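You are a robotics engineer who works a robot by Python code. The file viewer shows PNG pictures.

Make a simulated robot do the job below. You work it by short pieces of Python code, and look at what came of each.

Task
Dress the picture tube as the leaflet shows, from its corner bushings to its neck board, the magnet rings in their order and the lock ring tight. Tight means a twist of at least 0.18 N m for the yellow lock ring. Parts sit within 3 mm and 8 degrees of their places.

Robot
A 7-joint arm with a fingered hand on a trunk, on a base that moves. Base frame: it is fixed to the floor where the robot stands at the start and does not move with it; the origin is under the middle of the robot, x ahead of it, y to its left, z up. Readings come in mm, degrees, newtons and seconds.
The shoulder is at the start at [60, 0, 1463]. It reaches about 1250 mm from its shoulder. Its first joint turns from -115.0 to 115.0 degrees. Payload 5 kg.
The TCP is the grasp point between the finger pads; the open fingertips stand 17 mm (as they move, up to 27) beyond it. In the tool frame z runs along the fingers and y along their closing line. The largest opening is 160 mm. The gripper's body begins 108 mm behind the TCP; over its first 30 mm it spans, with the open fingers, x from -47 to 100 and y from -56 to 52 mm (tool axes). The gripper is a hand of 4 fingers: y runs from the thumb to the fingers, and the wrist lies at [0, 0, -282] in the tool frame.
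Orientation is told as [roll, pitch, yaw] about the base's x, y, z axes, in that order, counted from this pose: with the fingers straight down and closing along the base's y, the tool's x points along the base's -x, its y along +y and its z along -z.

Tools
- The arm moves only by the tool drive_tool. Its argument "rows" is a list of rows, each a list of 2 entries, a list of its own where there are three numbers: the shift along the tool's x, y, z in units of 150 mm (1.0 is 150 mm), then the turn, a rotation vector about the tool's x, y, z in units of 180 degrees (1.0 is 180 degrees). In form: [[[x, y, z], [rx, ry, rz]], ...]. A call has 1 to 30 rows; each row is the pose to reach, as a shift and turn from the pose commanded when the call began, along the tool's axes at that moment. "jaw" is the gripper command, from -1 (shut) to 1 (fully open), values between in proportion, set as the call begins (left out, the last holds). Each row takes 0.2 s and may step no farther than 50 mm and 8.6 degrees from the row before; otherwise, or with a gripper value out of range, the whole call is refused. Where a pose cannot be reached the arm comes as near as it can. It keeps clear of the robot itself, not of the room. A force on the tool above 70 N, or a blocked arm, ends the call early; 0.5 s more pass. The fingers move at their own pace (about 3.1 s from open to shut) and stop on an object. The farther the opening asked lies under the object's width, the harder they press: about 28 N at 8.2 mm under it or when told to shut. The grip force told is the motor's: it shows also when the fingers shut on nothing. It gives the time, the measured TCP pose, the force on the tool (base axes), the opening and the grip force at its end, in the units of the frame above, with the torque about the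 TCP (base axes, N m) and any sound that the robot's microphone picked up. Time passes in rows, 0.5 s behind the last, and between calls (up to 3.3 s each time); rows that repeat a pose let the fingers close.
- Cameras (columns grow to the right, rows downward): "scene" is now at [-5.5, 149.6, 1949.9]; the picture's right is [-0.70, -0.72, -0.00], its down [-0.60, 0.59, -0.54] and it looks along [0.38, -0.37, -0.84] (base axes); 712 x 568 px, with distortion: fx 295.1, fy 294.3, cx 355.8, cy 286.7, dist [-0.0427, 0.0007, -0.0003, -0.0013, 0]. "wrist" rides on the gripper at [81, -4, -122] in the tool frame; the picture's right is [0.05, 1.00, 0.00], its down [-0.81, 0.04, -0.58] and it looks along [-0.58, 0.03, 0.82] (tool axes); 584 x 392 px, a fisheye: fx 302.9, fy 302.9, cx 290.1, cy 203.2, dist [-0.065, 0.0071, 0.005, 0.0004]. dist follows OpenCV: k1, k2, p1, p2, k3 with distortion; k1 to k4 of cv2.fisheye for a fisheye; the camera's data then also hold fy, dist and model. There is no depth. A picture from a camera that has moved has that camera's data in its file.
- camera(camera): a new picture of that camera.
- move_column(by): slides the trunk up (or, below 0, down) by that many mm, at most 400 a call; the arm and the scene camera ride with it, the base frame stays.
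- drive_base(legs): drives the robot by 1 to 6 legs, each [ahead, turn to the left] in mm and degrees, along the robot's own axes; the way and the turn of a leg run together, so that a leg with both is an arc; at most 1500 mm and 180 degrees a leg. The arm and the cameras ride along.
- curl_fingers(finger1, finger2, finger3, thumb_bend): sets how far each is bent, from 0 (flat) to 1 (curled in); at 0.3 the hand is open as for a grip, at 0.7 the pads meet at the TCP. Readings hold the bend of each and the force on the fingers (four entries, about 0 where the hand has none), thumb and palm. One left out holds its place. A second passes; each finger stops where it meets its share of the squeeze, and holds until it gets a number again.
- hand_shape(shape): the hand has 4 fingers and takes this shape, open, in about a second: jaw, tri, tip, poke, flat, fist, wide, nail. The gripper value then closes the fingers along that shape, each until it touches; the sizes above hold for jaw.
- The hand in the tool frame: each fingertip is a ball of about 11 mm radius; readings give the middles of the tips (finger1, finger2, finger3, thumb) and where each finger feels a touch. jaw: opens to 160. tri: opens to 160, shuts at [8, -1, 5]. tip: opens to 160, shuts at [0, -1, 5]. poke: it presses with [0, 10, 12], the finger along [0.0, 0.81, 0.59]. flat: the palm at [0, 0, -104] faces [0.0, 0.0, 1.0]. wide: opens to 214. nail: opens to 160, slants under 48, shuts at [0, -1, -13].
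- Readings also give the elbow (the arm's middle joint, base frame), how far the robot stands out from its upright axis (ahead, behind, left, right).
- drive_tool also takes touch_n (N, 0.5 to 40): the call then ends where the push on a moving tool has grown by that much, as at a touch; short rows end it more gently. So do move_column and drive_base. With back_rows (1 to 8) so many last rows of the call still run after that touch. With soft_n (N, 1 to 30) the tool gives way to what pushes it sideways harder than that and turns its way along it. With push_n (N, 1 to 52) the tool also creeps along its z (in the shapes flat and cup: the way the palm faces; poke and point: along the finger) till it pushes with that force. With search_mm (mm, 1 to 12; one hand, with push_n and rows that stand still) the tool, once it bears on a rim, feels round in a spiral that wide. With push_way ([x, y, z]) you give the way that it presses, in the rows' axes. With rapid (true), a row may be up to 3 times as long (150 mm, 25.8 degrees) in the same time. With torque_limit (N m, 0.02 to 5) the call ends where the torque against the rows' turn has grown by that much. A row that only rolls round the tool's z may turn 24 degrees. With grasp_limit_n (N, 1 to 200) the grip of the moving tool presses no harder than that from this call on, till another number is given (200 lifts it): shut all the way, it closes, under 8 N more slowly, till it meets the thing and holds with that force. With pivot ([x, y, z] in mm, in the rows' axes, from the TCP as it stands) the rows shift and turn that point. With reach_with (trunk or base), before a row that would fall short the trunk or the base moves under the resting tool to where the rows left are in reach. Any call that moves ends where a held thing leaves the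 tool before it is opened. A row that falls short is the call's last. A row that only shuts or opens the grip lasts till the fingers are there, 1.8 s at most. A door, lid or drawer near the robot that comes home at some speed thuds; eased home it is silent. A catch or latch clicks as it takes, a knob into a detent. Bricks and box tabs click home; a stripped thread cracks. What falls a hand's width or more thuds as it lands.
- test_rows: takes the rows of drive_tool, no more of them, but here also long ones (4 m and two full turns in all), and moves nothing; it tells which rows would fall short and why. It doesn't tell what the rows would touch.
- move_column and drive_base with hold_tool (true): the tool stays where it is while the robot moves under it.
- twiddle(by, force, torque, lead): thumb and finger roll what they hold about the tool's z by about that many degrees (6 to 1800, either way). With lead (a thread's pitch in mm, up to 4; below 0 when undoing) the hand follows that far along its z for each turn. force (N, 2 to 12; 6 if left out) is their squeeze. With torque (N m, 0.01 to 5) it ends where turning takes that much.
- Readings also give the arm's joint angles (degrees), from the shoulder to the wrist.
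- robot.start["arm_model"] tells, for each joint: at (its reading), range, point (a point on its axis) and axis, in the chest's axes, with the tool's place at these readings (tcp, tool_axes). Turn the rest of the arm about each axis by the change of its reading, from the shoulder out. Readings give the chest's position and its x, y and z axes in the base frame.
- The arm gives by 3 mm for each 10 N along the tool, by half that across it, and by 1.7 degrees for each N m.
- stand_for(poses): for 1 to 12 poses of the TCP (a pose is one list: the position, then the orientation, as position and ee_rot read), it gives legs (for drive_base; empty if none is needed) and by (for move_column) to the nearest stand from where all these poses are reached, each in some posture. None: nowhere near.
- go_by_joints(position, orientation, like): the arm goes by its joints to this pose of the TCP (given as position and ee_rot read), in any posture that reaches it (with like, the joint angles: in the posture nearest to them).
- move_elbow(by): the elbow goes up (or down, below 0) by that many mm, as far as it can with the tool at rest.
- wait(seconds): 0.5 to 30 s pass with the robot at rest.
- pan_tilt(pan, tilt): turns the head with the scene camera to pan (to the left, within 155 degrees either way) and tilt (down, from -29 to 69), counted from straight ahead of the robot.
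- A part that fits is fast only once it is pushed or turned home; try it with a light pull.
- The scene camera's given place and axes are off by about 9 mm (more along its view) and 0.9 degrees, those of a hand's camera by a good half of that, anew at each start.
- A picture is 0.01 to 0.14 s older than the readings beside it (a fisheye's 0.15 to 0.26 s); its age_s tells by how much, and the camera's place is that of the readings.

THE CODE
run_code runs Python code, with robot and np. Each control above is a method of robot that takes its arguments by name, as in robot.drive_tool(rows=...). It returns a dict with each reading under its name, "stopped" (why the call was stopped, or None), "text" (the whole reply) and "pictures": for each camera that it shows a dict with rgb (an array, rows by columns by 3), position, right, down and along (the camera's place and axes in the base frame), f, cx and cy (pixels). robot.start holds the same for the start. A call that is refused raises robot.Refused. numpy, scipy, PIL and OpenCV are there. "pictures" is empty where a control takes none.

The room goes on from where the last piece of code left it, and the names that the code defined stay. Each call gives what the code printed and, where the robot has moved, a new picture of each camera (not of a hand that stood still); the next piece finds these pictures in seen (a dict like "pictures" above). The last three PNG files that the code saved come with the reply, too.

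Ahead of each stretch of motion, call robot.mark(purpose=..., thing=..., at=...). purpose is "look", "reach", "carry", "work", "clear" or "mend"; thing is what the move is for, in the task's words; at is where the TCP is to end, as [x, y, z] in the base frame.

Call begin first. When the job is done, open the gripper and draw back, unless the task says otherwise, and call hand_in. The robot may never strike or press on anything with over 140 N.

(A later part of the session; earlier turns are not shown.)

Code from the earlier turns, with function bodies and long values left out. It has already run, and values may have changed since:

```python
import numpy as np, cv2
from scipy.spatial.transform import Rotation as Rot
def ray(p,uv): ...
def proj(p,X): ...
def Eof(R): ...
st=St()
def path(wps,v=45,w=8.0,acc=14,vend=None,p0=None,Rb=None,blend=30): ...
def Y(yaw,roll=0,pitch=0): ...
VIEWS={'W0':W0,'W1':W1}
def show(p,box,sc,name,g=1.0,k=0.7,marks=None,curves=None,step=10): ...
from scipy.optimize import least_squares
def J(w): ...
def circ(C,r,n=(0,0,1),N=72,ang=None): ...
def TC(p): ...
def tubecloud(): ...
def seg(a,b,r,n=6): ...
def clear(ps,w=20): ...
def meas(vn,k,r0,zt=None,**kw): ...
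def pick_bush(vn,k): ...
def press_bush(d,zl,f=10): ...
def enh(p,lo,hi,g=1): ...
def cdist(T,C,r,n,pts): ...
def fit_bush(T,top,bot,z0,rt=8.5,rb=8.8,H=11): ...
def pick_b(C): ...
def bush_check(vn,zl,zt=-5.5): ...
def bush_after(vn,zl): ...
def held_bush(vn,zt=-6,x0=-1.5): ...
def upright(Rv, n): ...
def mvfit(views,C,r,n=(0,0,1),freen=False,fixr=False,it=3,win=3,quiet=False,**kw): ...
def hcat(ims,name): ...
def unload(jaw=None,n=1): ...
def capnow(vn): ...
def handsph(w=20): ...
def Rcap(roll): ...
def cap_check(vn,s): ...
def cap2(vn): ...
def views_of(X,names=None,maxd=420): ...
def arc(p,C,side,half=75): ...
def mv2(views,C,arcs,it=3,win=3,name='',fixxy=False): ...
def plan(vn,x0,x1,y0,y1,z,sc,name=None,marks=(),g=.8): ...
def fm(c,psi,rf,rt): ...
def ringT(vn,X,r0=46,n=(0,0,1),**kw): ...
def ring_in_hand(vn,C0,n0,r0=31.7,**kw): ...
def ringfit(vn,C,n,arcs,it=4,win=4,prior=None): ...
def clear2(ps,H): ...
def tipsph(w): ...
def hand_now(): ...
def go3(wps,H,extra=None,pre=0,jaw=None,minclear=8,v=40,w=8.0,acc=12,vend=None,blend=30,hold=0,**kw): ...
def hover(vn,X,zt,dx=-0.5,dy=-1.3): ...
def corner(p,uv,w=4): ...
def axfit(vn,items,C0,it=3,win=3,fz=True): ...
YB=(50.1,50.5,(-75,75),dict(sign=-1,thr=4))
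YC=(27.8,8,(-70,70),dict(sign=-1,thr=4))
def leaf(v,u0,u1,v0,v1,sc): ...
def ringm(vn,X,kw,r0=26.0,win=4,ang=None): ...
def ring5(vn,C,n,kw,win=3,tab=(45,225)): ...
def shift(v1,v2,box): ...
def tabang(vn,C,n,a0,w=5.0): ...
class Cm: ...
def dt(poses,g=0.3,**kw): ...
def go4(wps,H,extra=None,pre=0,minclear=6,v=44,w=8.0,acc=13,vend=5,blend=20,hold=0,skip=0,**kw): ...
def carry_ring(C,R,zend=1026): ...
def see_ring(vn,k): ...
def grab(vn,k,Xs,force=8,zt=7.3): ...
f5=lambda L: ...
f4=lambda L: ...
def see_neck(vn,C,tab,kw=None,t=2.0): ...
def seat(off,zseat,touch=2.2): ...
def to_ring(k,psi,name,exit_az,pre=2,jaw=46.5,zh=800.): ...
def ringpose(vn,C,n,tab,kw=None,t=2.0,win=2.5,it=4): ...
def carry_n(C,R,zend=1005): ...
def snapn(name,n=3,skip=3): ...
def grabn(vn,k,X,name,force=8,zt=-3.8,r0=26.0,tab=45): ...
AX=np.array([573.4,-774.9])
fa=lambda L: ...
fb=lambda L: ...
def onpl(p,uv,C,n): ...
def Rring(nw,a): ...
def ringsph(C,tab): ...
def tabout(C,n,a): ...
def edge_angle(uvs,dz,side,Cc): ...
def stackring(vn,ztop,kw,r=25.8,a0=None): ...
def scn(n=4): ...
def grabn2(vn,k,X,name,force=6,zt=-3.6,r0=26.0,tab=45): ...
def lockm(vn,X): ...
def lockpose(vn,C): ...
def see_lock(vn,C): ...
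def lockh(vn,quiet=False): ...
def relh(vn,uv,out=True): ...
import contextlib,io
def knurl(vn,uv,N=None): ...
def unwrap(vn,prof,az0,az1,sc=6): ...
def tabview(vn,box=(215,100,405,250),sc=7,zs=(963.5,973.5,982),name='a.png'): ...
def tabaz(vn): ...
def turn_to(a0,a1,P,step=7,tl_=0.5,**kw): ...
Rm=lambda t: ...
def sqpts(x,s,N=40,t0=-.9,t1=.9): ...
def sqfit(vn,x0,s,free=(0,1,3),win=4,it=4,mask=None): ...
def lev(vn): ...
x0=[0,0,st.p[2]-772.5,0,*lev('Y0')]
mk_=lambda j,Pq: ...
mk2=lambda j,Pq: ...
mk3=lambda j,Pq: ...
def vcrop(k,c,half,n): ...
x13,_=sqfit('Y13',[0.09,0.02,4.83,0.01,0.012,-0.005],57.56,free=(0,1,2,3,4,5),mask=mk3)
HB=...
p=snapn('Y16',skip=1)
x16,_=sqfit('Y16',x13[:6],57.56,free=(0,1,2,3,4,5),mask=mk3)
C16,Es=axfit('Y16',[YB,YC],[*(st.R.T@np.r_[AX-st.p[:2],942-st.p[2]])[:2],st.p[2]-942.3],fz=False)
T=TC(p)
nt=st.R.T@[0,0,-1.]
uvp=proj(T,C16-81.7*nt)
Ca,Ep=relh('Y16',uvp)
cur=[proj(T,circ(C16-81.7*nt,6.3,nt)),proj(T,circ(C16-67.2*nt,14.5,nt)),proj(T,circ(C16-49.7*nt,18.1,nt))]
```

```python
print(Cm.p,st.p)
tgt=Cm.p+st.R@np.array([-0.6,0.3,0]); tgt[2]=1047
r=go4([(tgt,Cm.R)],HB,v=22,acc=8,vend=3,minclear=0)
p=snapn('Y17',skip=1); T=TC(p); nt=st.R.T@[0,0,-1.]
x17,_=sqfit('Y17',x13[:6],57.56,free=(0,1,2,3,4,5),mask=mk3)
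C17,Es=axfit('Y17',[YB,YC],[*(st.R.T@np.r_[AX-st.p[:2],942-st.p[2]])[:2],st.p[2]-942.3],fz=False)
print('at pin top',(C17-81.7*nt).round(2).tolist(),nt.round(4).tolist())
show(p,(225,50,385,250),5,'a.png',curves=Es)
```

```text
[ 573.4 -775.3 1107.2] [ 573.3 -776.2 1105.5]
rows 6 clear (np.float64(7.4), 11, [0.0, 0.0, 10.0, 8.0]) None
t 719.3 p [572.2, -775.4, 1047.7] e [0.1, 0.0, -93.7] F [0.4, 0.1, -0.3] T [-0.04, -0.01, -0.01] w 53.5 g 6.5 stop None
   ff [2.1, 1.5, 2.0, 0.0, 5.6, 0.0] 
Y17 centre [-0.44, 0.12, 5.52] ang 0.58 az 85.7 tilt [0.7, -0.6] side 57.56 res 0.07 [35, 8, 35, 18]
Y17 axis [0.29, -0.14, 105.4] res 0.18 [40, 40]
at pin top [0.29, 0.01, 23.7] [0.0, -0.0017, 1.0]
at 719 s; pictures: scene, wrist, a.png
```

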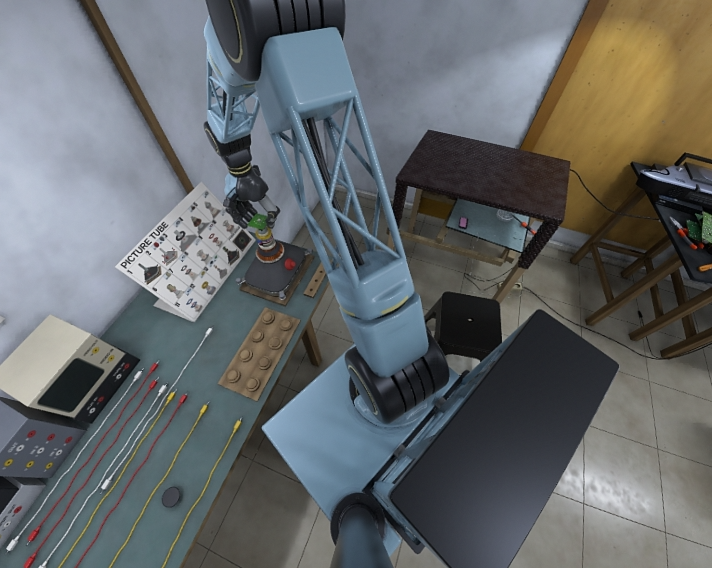

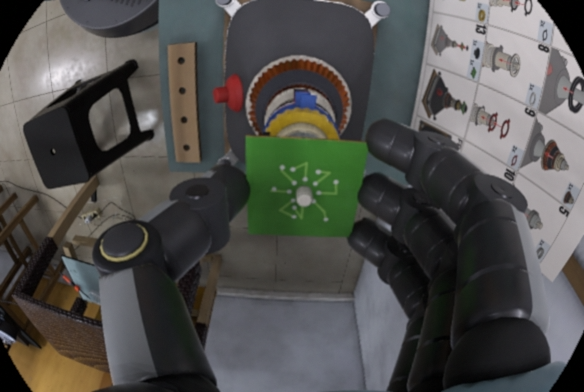

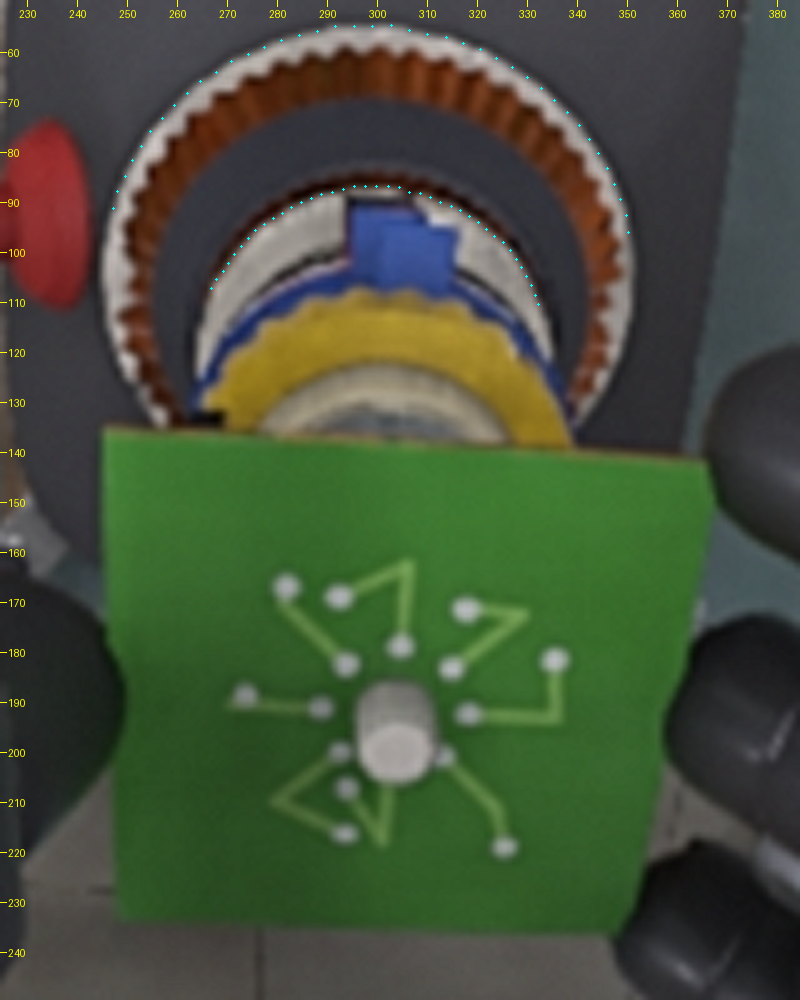

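```python
p0=Cm.p.copy(); Rc=Cm.R.copy()
ps=[(p0+[0,0,-1.3*(i+1)],Rc) for i in range(16)]
r=dt(ps,touch_n=2.5)
Cm.p=np.r_[p0[:2],st.p[2]]
print(r['text'].split('\n')[0], r['fingertips'])
p=snapn('Y18',skip=1); T=TC(p); nt=st.R.T@[0,0,-1.]
x18,_=sqfit('Y18',x17[:6],57.56,free=(0,1,2,3,4,5),mask=mk3)
C18,Es=axfit('Y18',[YB,YC],[*(st.R.T@np.r_[AX-st.p[:2],942-st.p[2]])[:2],st.p[2]-942.3],fz=False)
print('at pin top',(C18-81.7*nt).round(2).tolist(),nt.round(4).tolist())
show(p,(225,50,385,250),5,'a.png',curves=Es)
```

```text
t 721.0 p [572.8, -775.4, 1041.9] e [0.1, 0.0, -93.7] F [-0.1, 0.7, 0.1] T [0.0, 0.01, 0.0] w 53.0 g 6.0 stop stopped in row 6: the force on the tool changed by as much as was asked; the commanded pose now lies on the row's line, as far along as the tool got
   ff [1.8, 1.8, 1.9, 0.1, 6.0, 0.0] 
time_s: 721.0 [[30.3, 37.2, 7.2], [1.1, 38.1, 6.2], [-29.4, 37.6, 5.9], [0.1, -40.1, 3.5]]
Y18 centre [-0.1, 0.16, 4.61] ang 0.4 az 85.9 tilt [-0.0, 3.1] side 57.56 res 0.09 [35, 7, 35, 18]
Y18 axis [0.37, 0.07, 99.6] res 0.17 [40, 40]
at pin top [0.37, 0.21, 17.9] [0.0, -0.0017, 1.0]
at 721 s; pictures: scene, wrist, a.png
```

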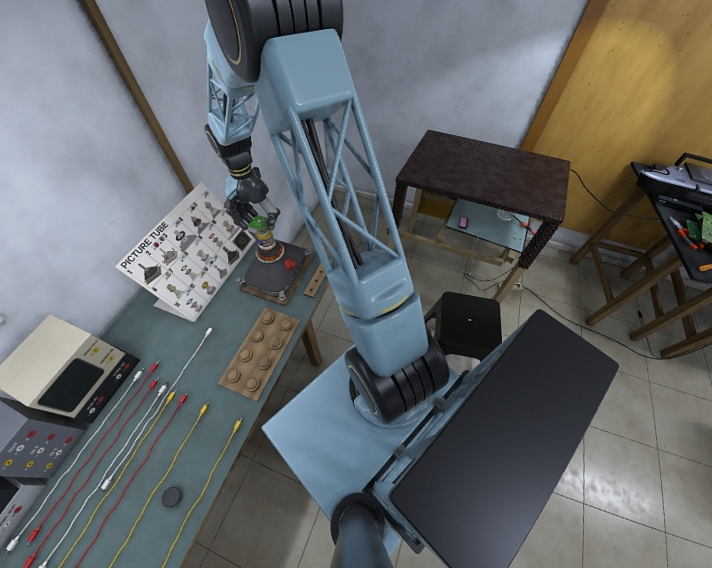

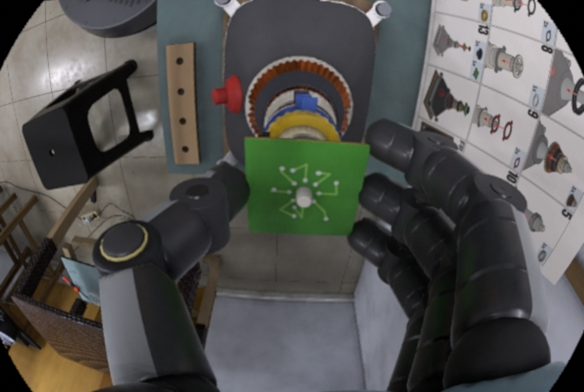

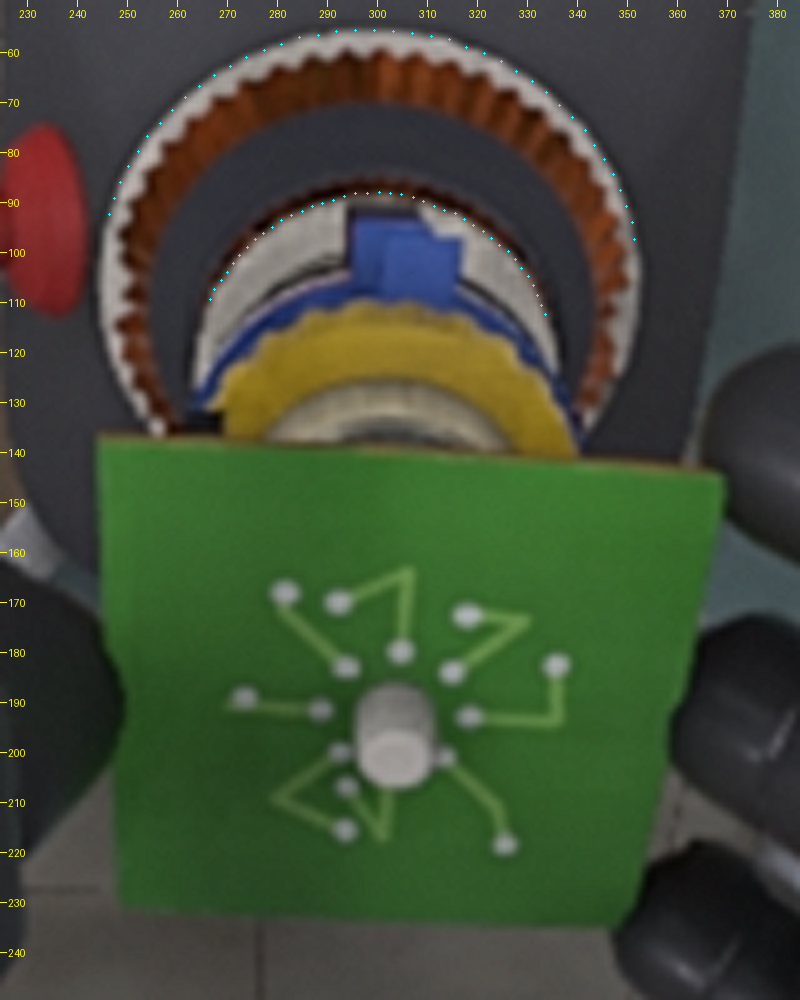

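```python
w=robot.wait(seconds=0.5) if False else None
for vn,xx in(('Y16',x16),('Y17',x17),('Y18',x18)):
    p=VIEWS[vn]; T=TC(p); tp,tR=p['tp'],p['tR']; nt=tR.T@[0,0,-1.]
    C0=[*(tR.T@np.r_[AX-tp[:2],942-tp[2]])[:2],tp[2]-942.3]
    Ca,_=axfit(vn,[YB,YC],C0,fz=True)
    Cb,Es=axfit(vn,[YB,YC,(18.1,-49.7,(-45,45),dict(col=[1,.5,-1.5],thr=4))],C0,fz=True)
    Cc,Es=axfit(vn,[YB,YC,(18.1,-49.7,(-45,45),dict(col=[1,.5,-1.5],thr=4))],C0,fz=False)
```

```text
Y16 axis [-0.18, -0.04, 161.55] res 0.12 [40, 40]
Y16 axis [-0.49, 0.06, 165.84] res 0.16 [40, 40, 40]
Y16 axis [0.02, 0.02, 163.2] res 0.25 [40, 40, 40]
Y17 axis [0.27, -0.13, 105.57] res 0.18 [40, 40]
Y17 axis [0.06, -0.1, 107.32] res 0.13 [40, 40, 40]
Y17 axis [0.59, -0.14, 105.4] res 0.23 [40, 40, 40]
Y18 axis [0.35, 0.07, 99.78] res 0.18 [40, 40]
Y18 axis [0.18, 0.1, 101.28] res 0.17 [40, 40, 40]
Y18 axis [0.67, 0.06, 99.6] res 0.26 [40, 40, 40]
at 721 s; pictures: none, as the robot has not moved
```

```python
def bR(x): return Rot.from_rotvec([x[4],x[5],0]).as_matrix()@Rot.from_rotvec([0,0,x[3]]).as_matrix()
def binfo(vn,x0,free=(0,1,2,3,4,5),mask=mk3):
    p=VIEWS[vn]; tp,tR=p['tp'],p['tR']; nt=tR.T@[0,0,-1.]
    with contextlib.redirect_stdout(io.StringIO()):
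        x,E1=sqfit(vn,x0[:6],57.56,free=free,mask=mask)
        C,E2=axfit(vn,[YB,YC],[*(tR.T@np.r_[AX-tp[:2],942-tp[2]])[:2],(942.3-tp[2])/tR[2,2]],fz=False)
    n=bR(x)[:,2]; top=x[:3]; mouth=top+13*n
    lat=lambda P:(P-C)-nt*((P-C)@nt); h=lambda P:942.3-(P-C)@nt
    az=(Eof(tR)[2]-180-np.degrees(x[3]))%180
    print(vn,'in tool',top.round(2).tolist(),'| top z',h(top).round(1),'off',lat(top)[:2].round(2).tolist(),'mouth off',lat(mouth)[:2].round(2).tolist(),'lean',np.degrees((n-nt)[:2]).round(1).tolist(),'az',az.round(1),[len(e) for e in E1])
    return x,C,list(E1)+list(E2)
x18,C18,E=binfo('Y18',x18)
robot.mark(purpose='work',thing='neck board',at=[573.0,-775.4,1030])
piv=x18[:3]+13*bR(x18)[:,2]
dR=Rot.from_rotvec([0,-np.radians(2.8),0]).as_matrix()
Rn=Cm.R@dR; pn=Cm.p+Cm.R@piv-Rn@piv
print(pn-Cm.p)
Rh=Cm.R@Rot.from_rotvec([0,-np.radians(1.4),0]).as_matrix()
r=dt([((Cm.p+pn)/2,Rh),(pn,Rn)]+[(pn,Rn)]*4,push_n=3)
print(r['text'].split('\n')[0], r['fingertips'])
p=snapn('Y19',skip=1); x19,C19,E=binfo('Y19',x18)
show(p,(225,50,385,250),5,'a.png',curves=E)
```

```text
Y18 in tool [-0.1, 0.16, 4.61] | top z 1037.3 off [-0.47, -0.07] mouth off [0.24, -0.05] lean [3.1, 0.1] az 85.9 [35, 7, 35, 18]
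[0.1 0.9 0. ]
t 722.4 p [572.4, -774.3, 1040.7] e [0.2, -2.6, -93.7] F [-3.2, -0.1, 1.7] T [0.02, 0.06, 0.01] w 52.0 g 6.0 stop None
   ff [0.1, 1.5, 1.8, 0.0, 6.0, 0.0] 
time_s: 722.4 [[30.1, 33.5, 6.6], [1.1, 38.1, 6.2], [-29.4, 37.6, 5.9], [-0.4, -39.2, 4.3]]
Y19 in tool [-0.16, 0.46, 3.37] | top z 1037.5 off [-0.19, -0.42] mouth off [0.48, -0.19] lean [2.9, 1.0] az 84.9 [34, 8, 35, 17]
at 722 s; pictures: scene, wrist, a.png
```

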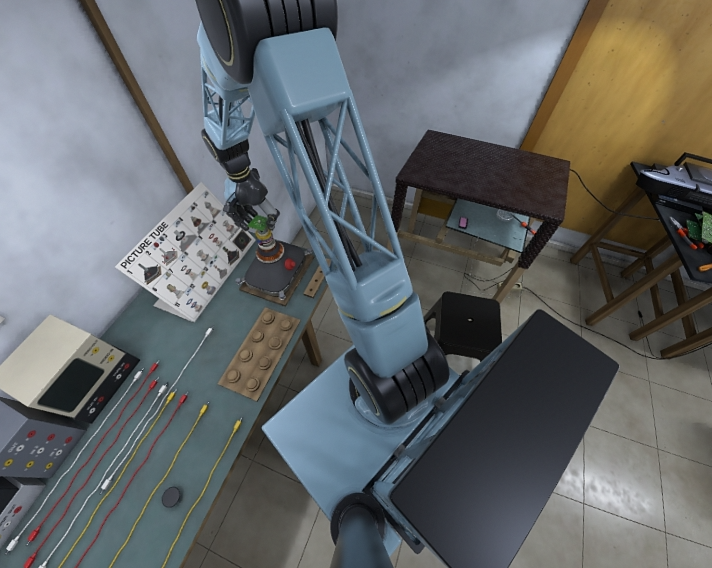

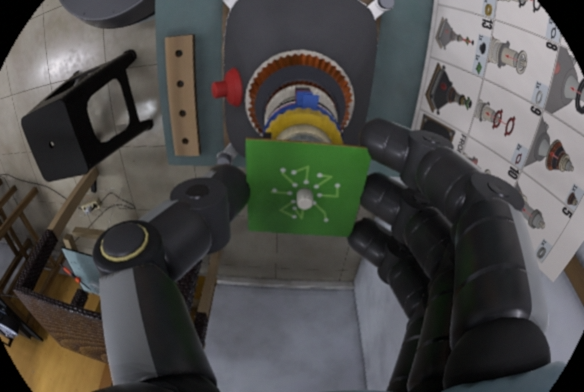

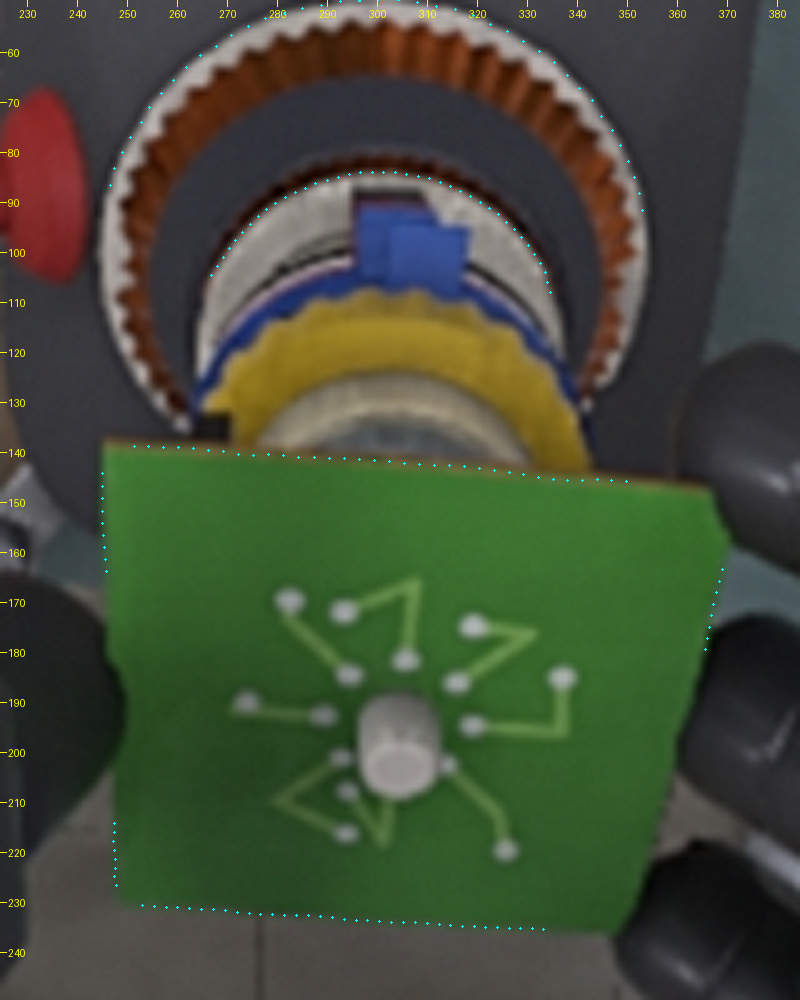

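```python
print(st.r['text'])
Rq=bR(x19)
for sx,sy in((1,1),(-1,1),(1,-1),(-1,-1)): print((x19[:3]+Rq@np.array([sx*28.8,sy*28.8,0.8])).round(1))
sc=scn(6); show(sc,(225,175,300,260),12,'a.png')
show(VIEWS['Y19'],(330,105,420,195),10,'b.png',g=.6)
```

```text
time_s: 722.4
position: [572.4, -774.3, 1040.7]
ee_rot: [0.2, -2.6, -93.7]
ft_force: [-3.2, -0.1, 1.7]
mean force: [-1.22, 0.47, 1.05]
torque: [0.02, 0.06, 0.01]
grip_width: 52.0
grip_force: 6.0
shape: jaw
bend: [0.58, 0.56, 0.57, 0.57]
finger forces: [0.1, 1.5, 1.8, 0.0, 6.0, 0.0]
fingertips: [[30.1, 33.5, 6.6], [1.1, 38.1, 6.2], [-29.4, 37.6, 5.9], [-0.4, -39.2, 4.3]]
touch: [-, [-0.3, 29.2, 3.8], [-30.1, 28.3, 5.4], [0.1, -29.7, 3.6]]
joint angles: [10.7, 30.1, 3.9, 106.2, -6.1, 42.4, -29.1]
elbow: [286.1, -558.9, 1623.9]
joints allow a turn about the tool's z of: [260.0, -190.0]
trunk travel left (down, up): [-569.0, 421.0]
robot x, y, heading: [18.7, -341.5, -30.0]
stands out: [789.0, 310.0, 350.0, 350.0]
chest position: [16.5, -343.1, 1213.8]
chest axes: [[0.8666, -0.4991, 0.0001], [0.4991, 0.8666, 0.0], [-0.0001, 0.0, 1.0]]
head pan, tilt: [-44.3, 57.6]
[27.8 30.   1. ]
[-29.5  28.6   6.6]
[ 29.3 -27.6   1.7]
[-28.  -29.    7.3]
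at 722 s; pictures: a.png, b.png
```

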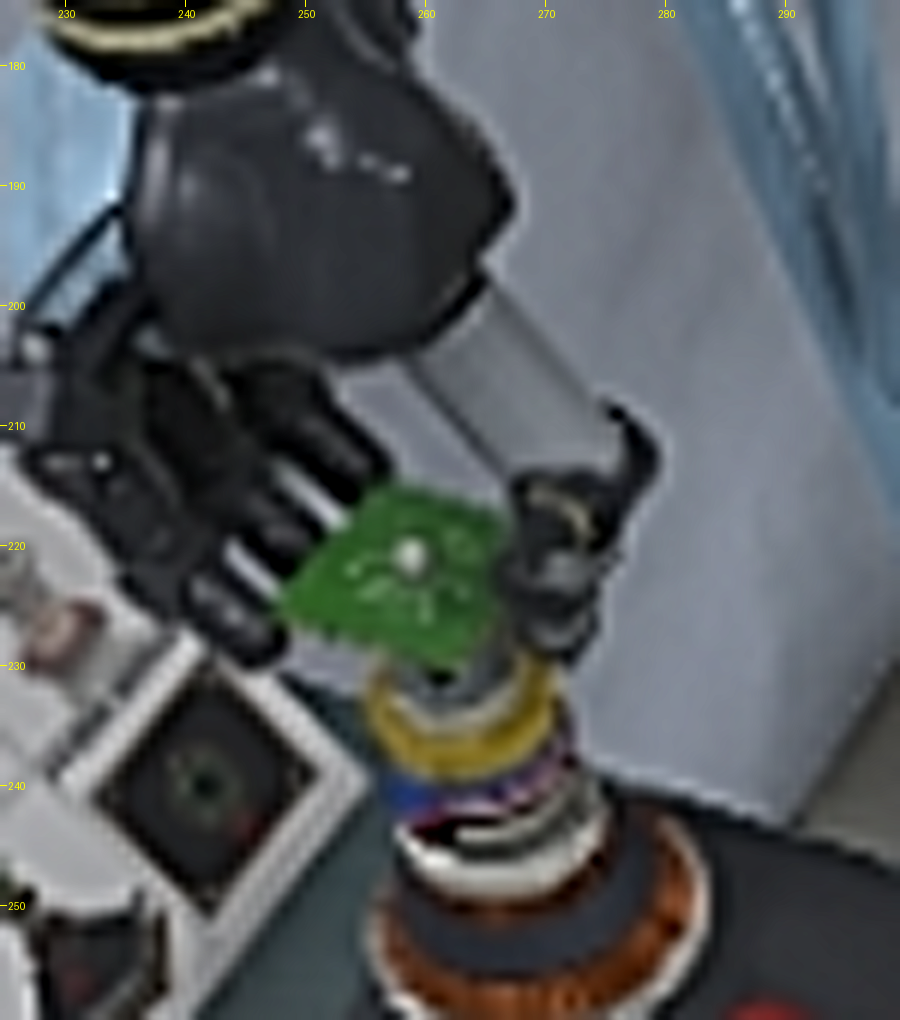

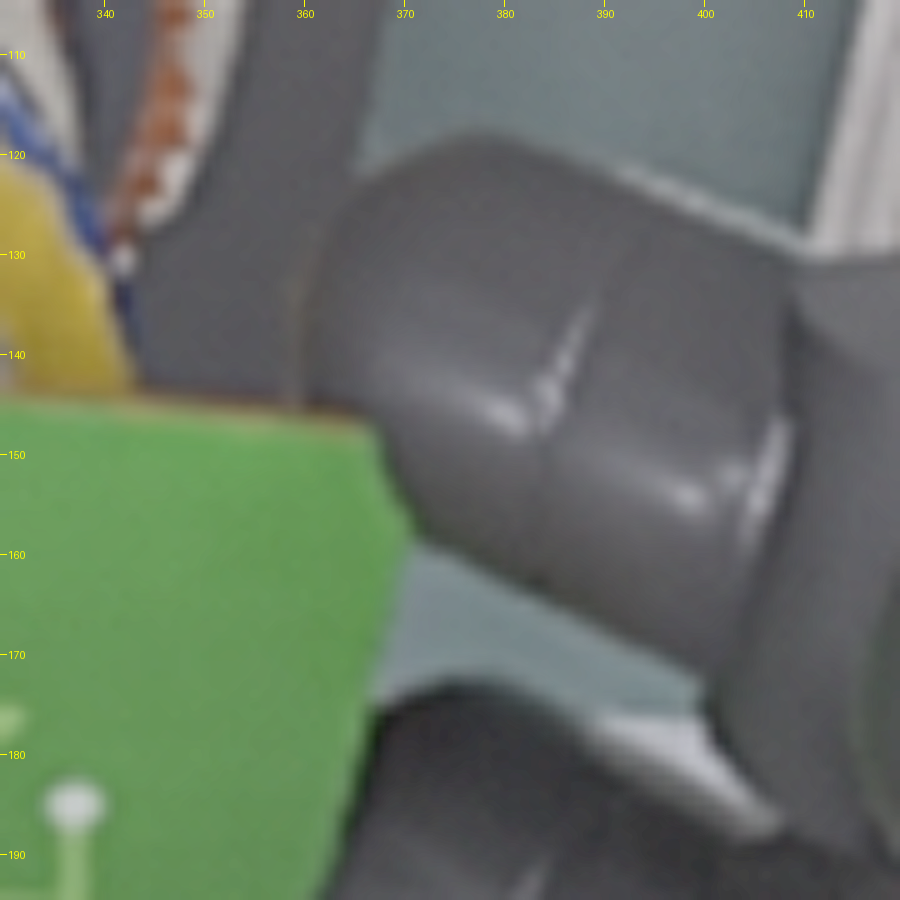

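```python
Cm.p=np.r_[Cm.p[:2],st.p[2]]
r=dt([(Cm.p,Cm.R)]*3,jaw=J(68))
print(r['fingertips'])
p=snapn('Y20',skip=1); x20,C20,E=binfo('Y20',x19,mask=mk3)
show(p,(225,50,385,250),5,'a.png',curves=E)
```

```text
t 724.1 p [573.4, -774.7, 1039.4] e [0.3, -2.6, -93.7] F [0.5, 0.9, -0.3] T [-0.05, 0.01, -0.01] w 67.7 g 0.2 stop None
   ff [0.1, 0.0, 0.1, 0.0, 0.1, 0.0] 
[[30.1, 43.7, 7.1], [0.0, 45.5, 7.5], [-29.8, 43.3, 6.2], [0.5, -47.1, 3.6]]
Y20 in tool [-0.57, 0.06, 2.32] | top z 1037.3 off [-0.36, -0.67] mouth off [0.38, -0.22] lean [3.3, 2.0] az 84.9 [35, 7, 36, 18]
at 724 s; pictures: scene, wrist, a.png
```

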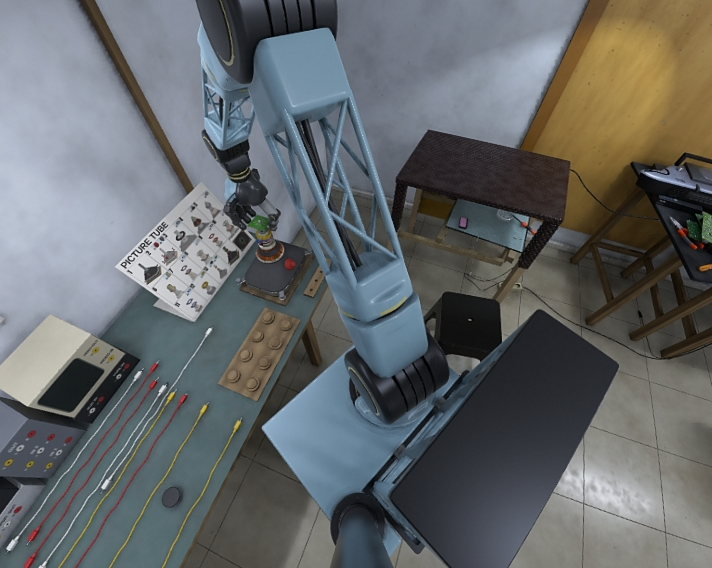

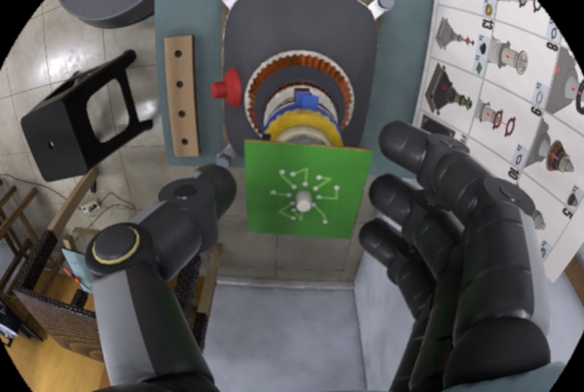

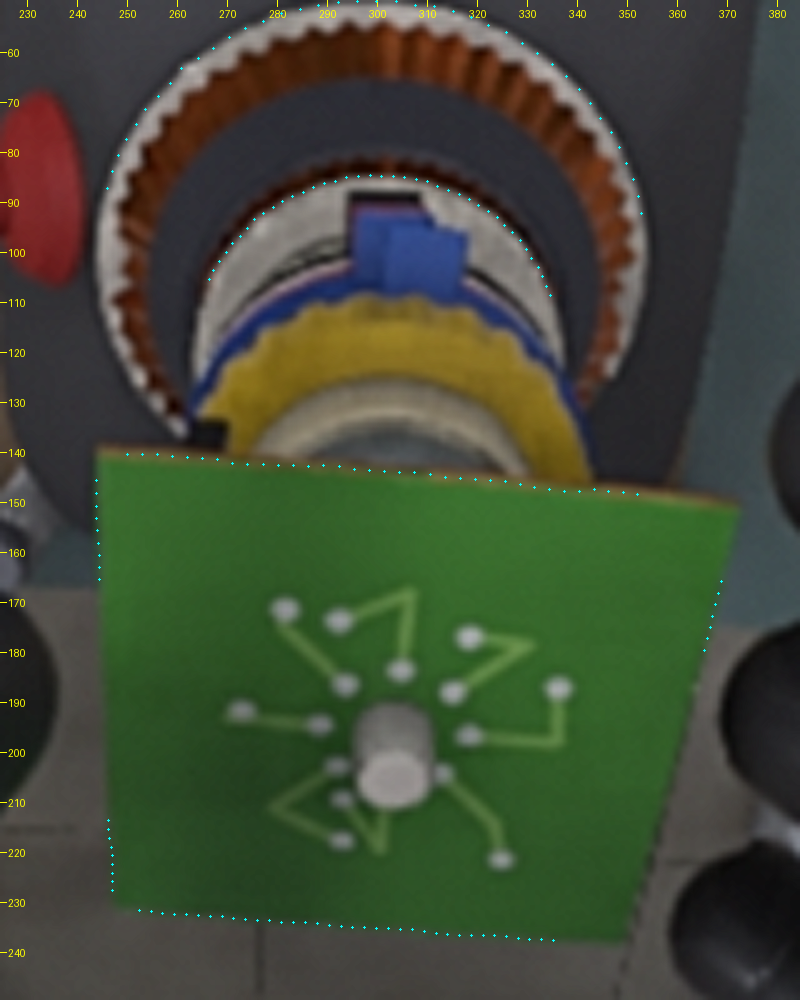

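```python
Rb=Y(265.5)
axw=st.p+st.R@C20; print('axis',axw)
base=Cm.p+(np.r_[axw[:2],0]-np.r_[st.p[:2],0])
p1=np.r_[base[:2],1062.5]
ps=path([(p1,Rb)],v=12,acc=6,vend=3,p0=Cm.p,Rb=Cm.R); print(len(ps))
r=dt(ps)
p2=Cm.p+Rb@np.array([0,-2.5,0])
r=dt([((Cm.p+p2)/2,Rb),(p2,Rb),(p2,Rb),(p2,Rb)],jaw=J(17))
print(r['fingertips'])
p=snapn('Y21',skip=1)
show(p,(225,50,385,250),5,'a.png')
```

```text
axis [ 574.1 -775.1  942.1]
4
t 725.3 p [573.5, -775.2, 1061.3] e [0.0, -0.2, -94.7] F [1.1, -0.4, 0.7] T [-0.04, 0.02, -0.04] w 67.7 g 0.1 stop None
   ff [0.0, 0.0, 0.0, 0.0, 0.0, 0.0] 
t 726.5 p [570.9, -775.6, 1061.9] e [-0.1, -0.2, -94.7] F [0.2, 0.5, 0.5] T [0.02, -0.03, -0.02] w 25.2 g 3.2 stop None
   ff [0.0, 0.0, 0.1, 0.1, 0.0, 0.0] 
[[30.2, 21.0, 6.1], [0.5, 23.1, 6.1], [-30.2, 23.2, 5.9], [0.2, -25.5, 4.8]]
at 727 s; pictures: scene, wrist, a.png
```

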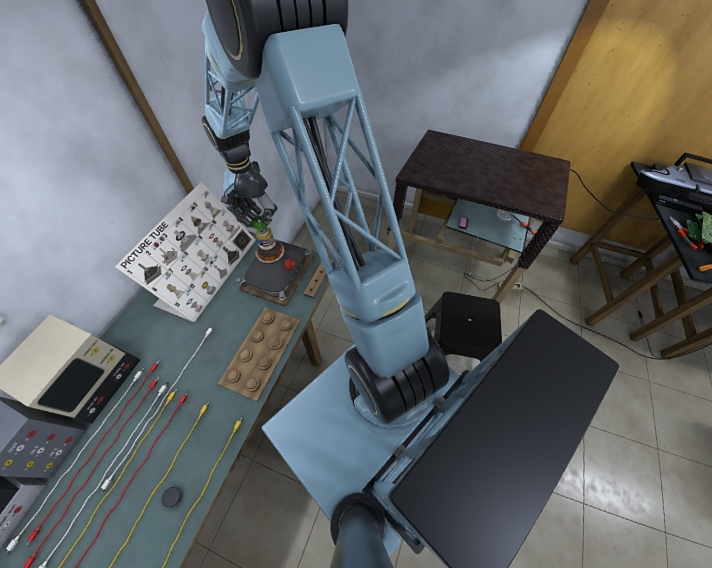

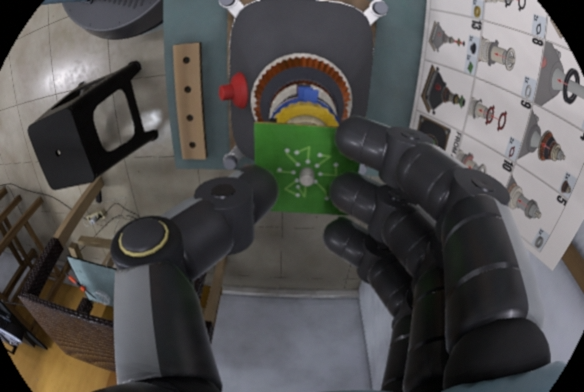

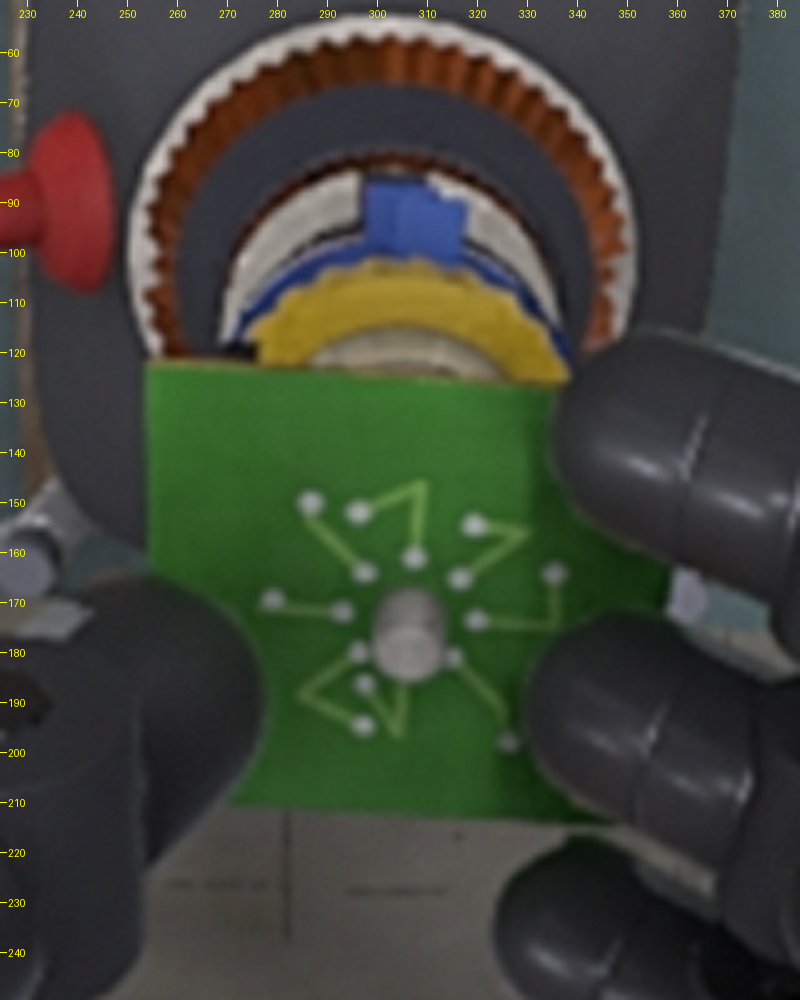

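```python
def blob(p,uv,rad=3.2,it=4):
    im=p['rgb'].astype(float); g=im[...,0]*.4+im[...,2]*.6; uv=np.array(uv,float)
    for _ in range(it):
        u0,v0=np.round(uv).astype(int); uu,vv=np.meshgrid(np.arange(u0-6,u0+7),np.arange(v0-6,v0+7)); P=g[vv,uu]; d=np.hypot(uu-uv[0],vv-uv[1])
        bg=np.median(P[(d>4)&(d<6)]); pk=P[d<2].max(); w=np.clip(P-bg-.4*(pk-bg),0,None)*np.clip(rad+.5-d,0,1)
        if pk-bg<15 or w.sum()<=0: return None
        uv=np.array([(w*uu).sum(),(w*vv).sum()])/w.sum()
    return uv
uv17=[(282,167),(292.5,169),(318,171.5),(335.6,181.7),(325.5,219),(293.6,216.2),(273.8,188.7),(293.7,182.4),(304.8,179),(315,183.2),(318.4,192.3),(288.8,191.1),(292.6,200)]
def onboard(vn,x,uv):
    T=TC(VIEWS[vn]); d=np.array(ray(T,np.array(uv,float))).reshape(-1); Rq=bR(x); n=Rq[:,2]; o=np.array(T['position'])
    P=o+d*((x[:3]-o)@n)/(d@n); return Rq.T@(P-x[:3])
PADS=np.array([onboard('Y17',x17,blob(VIEWS['Y17'],q)) for q in uv17]); print(PADS[:,:2].round(1).tolist())
def bfit(vn,x0,skip=(),emask=None,out=True):
    p=VIEWS[vn]; T=TC(p); x=np.array(x0[:6],float); tp,tR=p['tp'],p['tR']; nt=tR.T@[0,0,-1.]
    for k in range(3):
        q=proj(T,x[:3]+PADS@bR(x).T); ob=[None if i in skip else blob(p,qq) for i,qq in enumerate(q)]; ok=[i for i,o in enumerate(ob) if o is not None and np.linalg.norm(o-q[i])<4]; Ob=np.array([ob[i] for i in ok])
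        if k==0: Es=[np.zeros((0,2))]*4
        else:
            with contextlib.redirect_stdout(io.StringIO()): _,Es=sqfit(vn,x,57.56,free=(3,),win=2.5,it=1,mask=emask)
        def f(z):
            r=[2*(proj(T,z[:3]+PADS[ok]@bR(z).T)-Ob).ravel()]
            for (Pp,e,g),E in zip(sqpts(z,57.56,2),Es):
                if len(E): m=np.cross(Pp[0]-T['position'],g); m/=np.linalg.norm(m); r.append(ray(T,E).reshape(-1,3)@m*303)
            return np.concatenate(r)
        so=least_squares(f,x,loss='cauchy',f_scale=.4); x=so.x
    with contextlib.redirect_stdout(io.StringIO()): C,E2=axfit(vn,[YB,YC],[*(tR.T@np.r_[AX-tp[:2],942-tp[2]])[:2],(942.3-tp[2])/tR[2,2]],fz=False)
    n=bR(x)[:,2]; top=x[:3]; mouth=top+13*n
    lat=lambda P:(P-C)-nt*((P-C)@nt); h=lambda P:942.3-(P-C)@nt
    az=(Eof(tR)[2]-180-np.degrees(x[3]))%180
    print(vn,'in tool',top.round(2).tolist(),'| top z',h(top).round(1),'off',lat(top)[:2].round(2).tolist(),'mouth off',lat(mouth)[:2].round(2).tolist(),'lean',np.degrees((n-nt)[:2]).round(1).tolist(),'az',az.round(1),len(ok),[len(e) for e in Es],np.median(abs(so.fun)).round(2))
    return x,C,list(Es)+[Ob]
_=bfit('Y20',x20)
mk4=lambda j,P:(j==0 and P[1]>10) or j==1 or (j==2 and (P[1]>20 or P[1]<-17)) or (j==3 and P[0]<10)
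x21,C21,E=bfit('Y21',[-0.3,2.0,24.6,0.005,-0.035,0.058],emask=mk4)
show(VIEWS['Y21'],(225,100,385,250),6,'a.png',curves=E)
rr=robot.camera(camera='wrist'); print(rr.keys())
```

```text
[[13.3, -11.3], [12.6, -6.1], [11.8, 6.2], [6.6, 15.5], [-16.6, 13.1], [-15.6, -4.1], [0.9, -14.9], [5.1, -5.1], [7.5, 0.1], [5.2, 5.4], [-0.1, 7.7], [-0.1, -7.4], [-5.2, -4.7]]
Y20 in tool [-0.62, 0.02, 2.36] | top z 1037.3 off [-0.4, -0.71] mouth off [0.34, -0.28] lean [3.3, 1.9] az 84.9 13 [40, 40, 40, 40] 0.12
Y21 in tool [0.14, 2.12, 24.24] | top z 1037.7 off [-0.46, -0.5] mouth off [0.3, -0.23] lean [3.4, 1.2] az 84.8 13 [26, 0, 28, 13] 0.12
dict_keys(['stopped', 'text', 'taken', 'pictures'])
at 727 s; pictures: a.png
```

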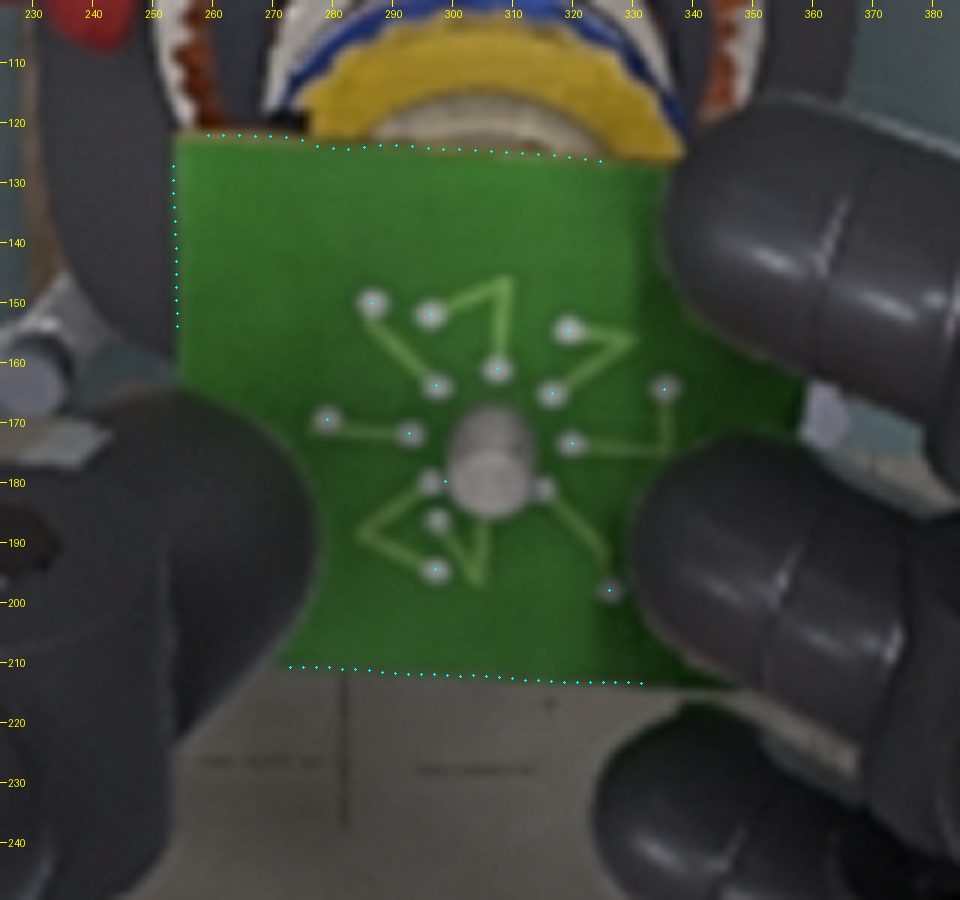

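```python
p0=Cm.p.copy(); Rc=Cm.R.copy()
zs=[2.5,4.2,5.2,6.1,7,7.8,8.6,9.4,10.2,11]
r=dt([(p0+[0,0,-z],Rc) for z in zs],touch_n=3,jaw=J(18),grasp_limit_n=200)
if r['stopped']: Cm.p=np.r_[p0[:2],st.p[2]]
print(r['fingertips'],r['touch'])
p=snapn('Y22',skip=1)
x0=x21.copy(); x0[2]=1037.3; x0[2]=max(17.3,st.p[2]-1037.6); x0[4:6]=0
x22,C22,E=bfit('Y22',x0,emask=mk4)
show(p,(225,50,385,250),5,'a.png',curves=E)
```

```text
t 728.3 p [571.0, -775.4, 1056.3] e [-0.1, -0.2, -94.7] F [0.2, -0.3, 0.1] T [0.0, 0.0, 0.02] w 18.2 g 0.1 stop stopped in row 6: the force on the tool changed by as much as was asked; the commanded pose now lies on the row's line, as far along as the tool got
   ff [0.3, 0.2, 0.2, 0.1, 0.0, 0.0] 
Traceback (most recent call last):
  File "code352", line 5, in <module>
    print(r['fingertips'],r['touch'])
                          ~^^^^^^^^^
KeyError: 'touch'
at 728 s; pictures: scene, wrist
```

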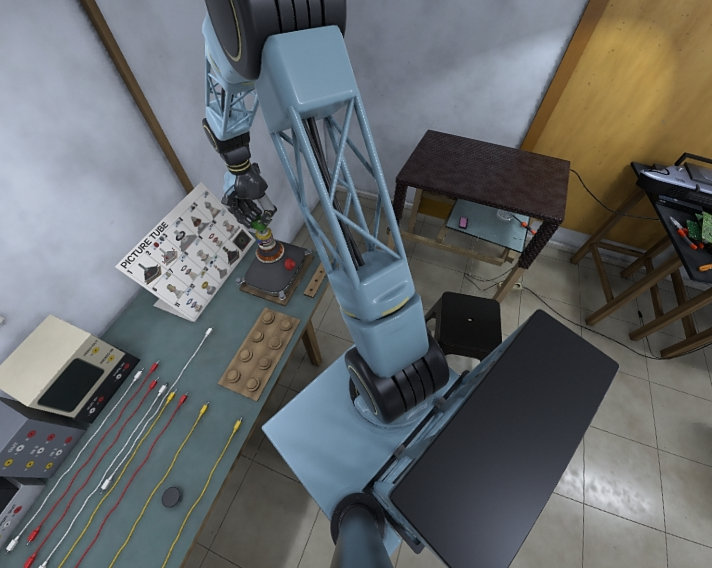

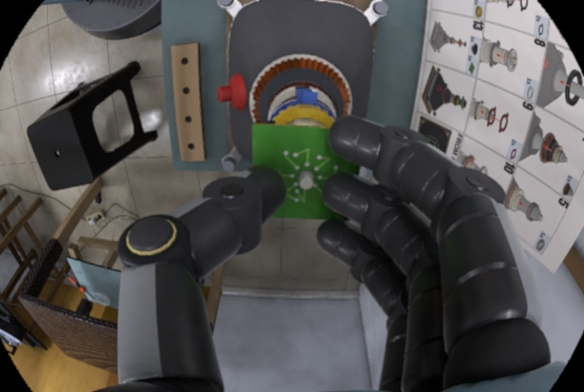

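```python
print(r['fingertips'],r.get('touch'))
p=snapn('Y22',skip=1)
x0=x21.copy(); x0[2]=max(17.3,st.p[2]-1037.6); x0[4:6]=[0,0.02]
mk5=lambda j,P:(j==0 and P[1]>7) or j==1 or (j==2 and (P[1]>14 or P[1]<-13)) or (j==3 and P[0]<12)
x22,C22,E=bfit('Y22',x0,emask=mk5,skip=(4,12))
show(p,(225,50,385,250),5,'a.png',curves=E)
```

```text
[[29.9, 18.6, 6.3], [0.6, 18.4, 6.0], [-29.6, 19.3, 6.3], [-0.7, -22.0, 3.3]] None
Y22 in tool [0.47, 1.52, 19.82] | top z 1036.5 off [0.24, -0.24] mouth off [0.25, -0.15] lean [0.1, 0.4] az 84.8 11 [24, 0, 21, 11] 0.1
at 728 s; pictures: a.png
```

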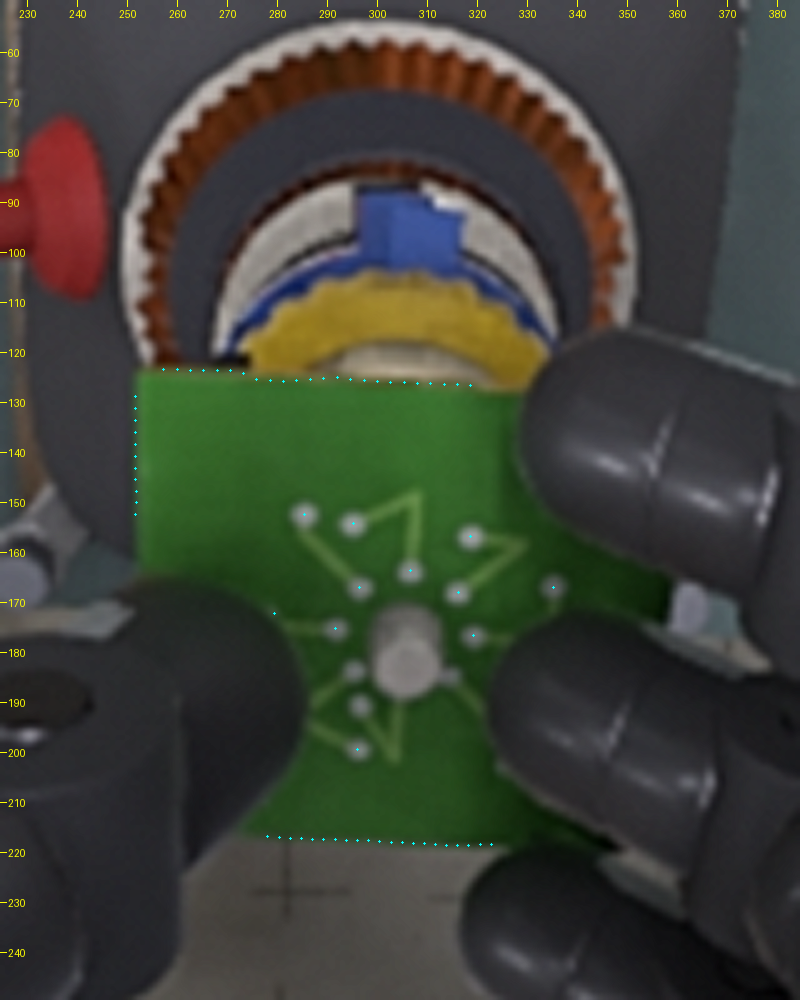

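```python
r=dt([(Cm.p,Cm.R)]*9,push_n=10)
print(r['fingertips'],r.get('touch'),r.get('mean force'))
p=snapn('Y23',skip=1)
x0=x22.copy(); x0[2]=17.5
x23,C23,E=bfit('Y23',x0,emask=mk5,skip=(4,6,12))
show(p,(225,50,385,250),5,'a.png',curves=E)
```

```text
t 730.6 p [571.8, -776.6, 1053.3] e [0.0, -0.2, -94.7] F [-1.0, 0.1, 10.3] T [0.0, -0.01, 0.04] w 16.4 g 0.1 stop None
   ff [0.8, 4.7, 0.0, 0.0, 4.1, 0.1] 
[[29.9, 18.6, 6.3], [0.6, 18.4, 6.0], [-30.2, 20.1, 6.0], [0.1, -21.6, 4.8]] [[27.9, 16.9, 18.5], [-1.5, 17.3, 19.1], None, [-0.8, -24.7, 20.3]] [-0.55, 0.25, 8.18]
Y23 in tool [0.39, 1.3, 20.14] | top z 1033.2 off [0.02, -0.4] mouth off [-0.06, -0.21] lean [-0.4, 0.9] az 84.9 10 [24, 0, 21, 11] 0.13
at 731 s; pictures: scene, wrist, a.png
```

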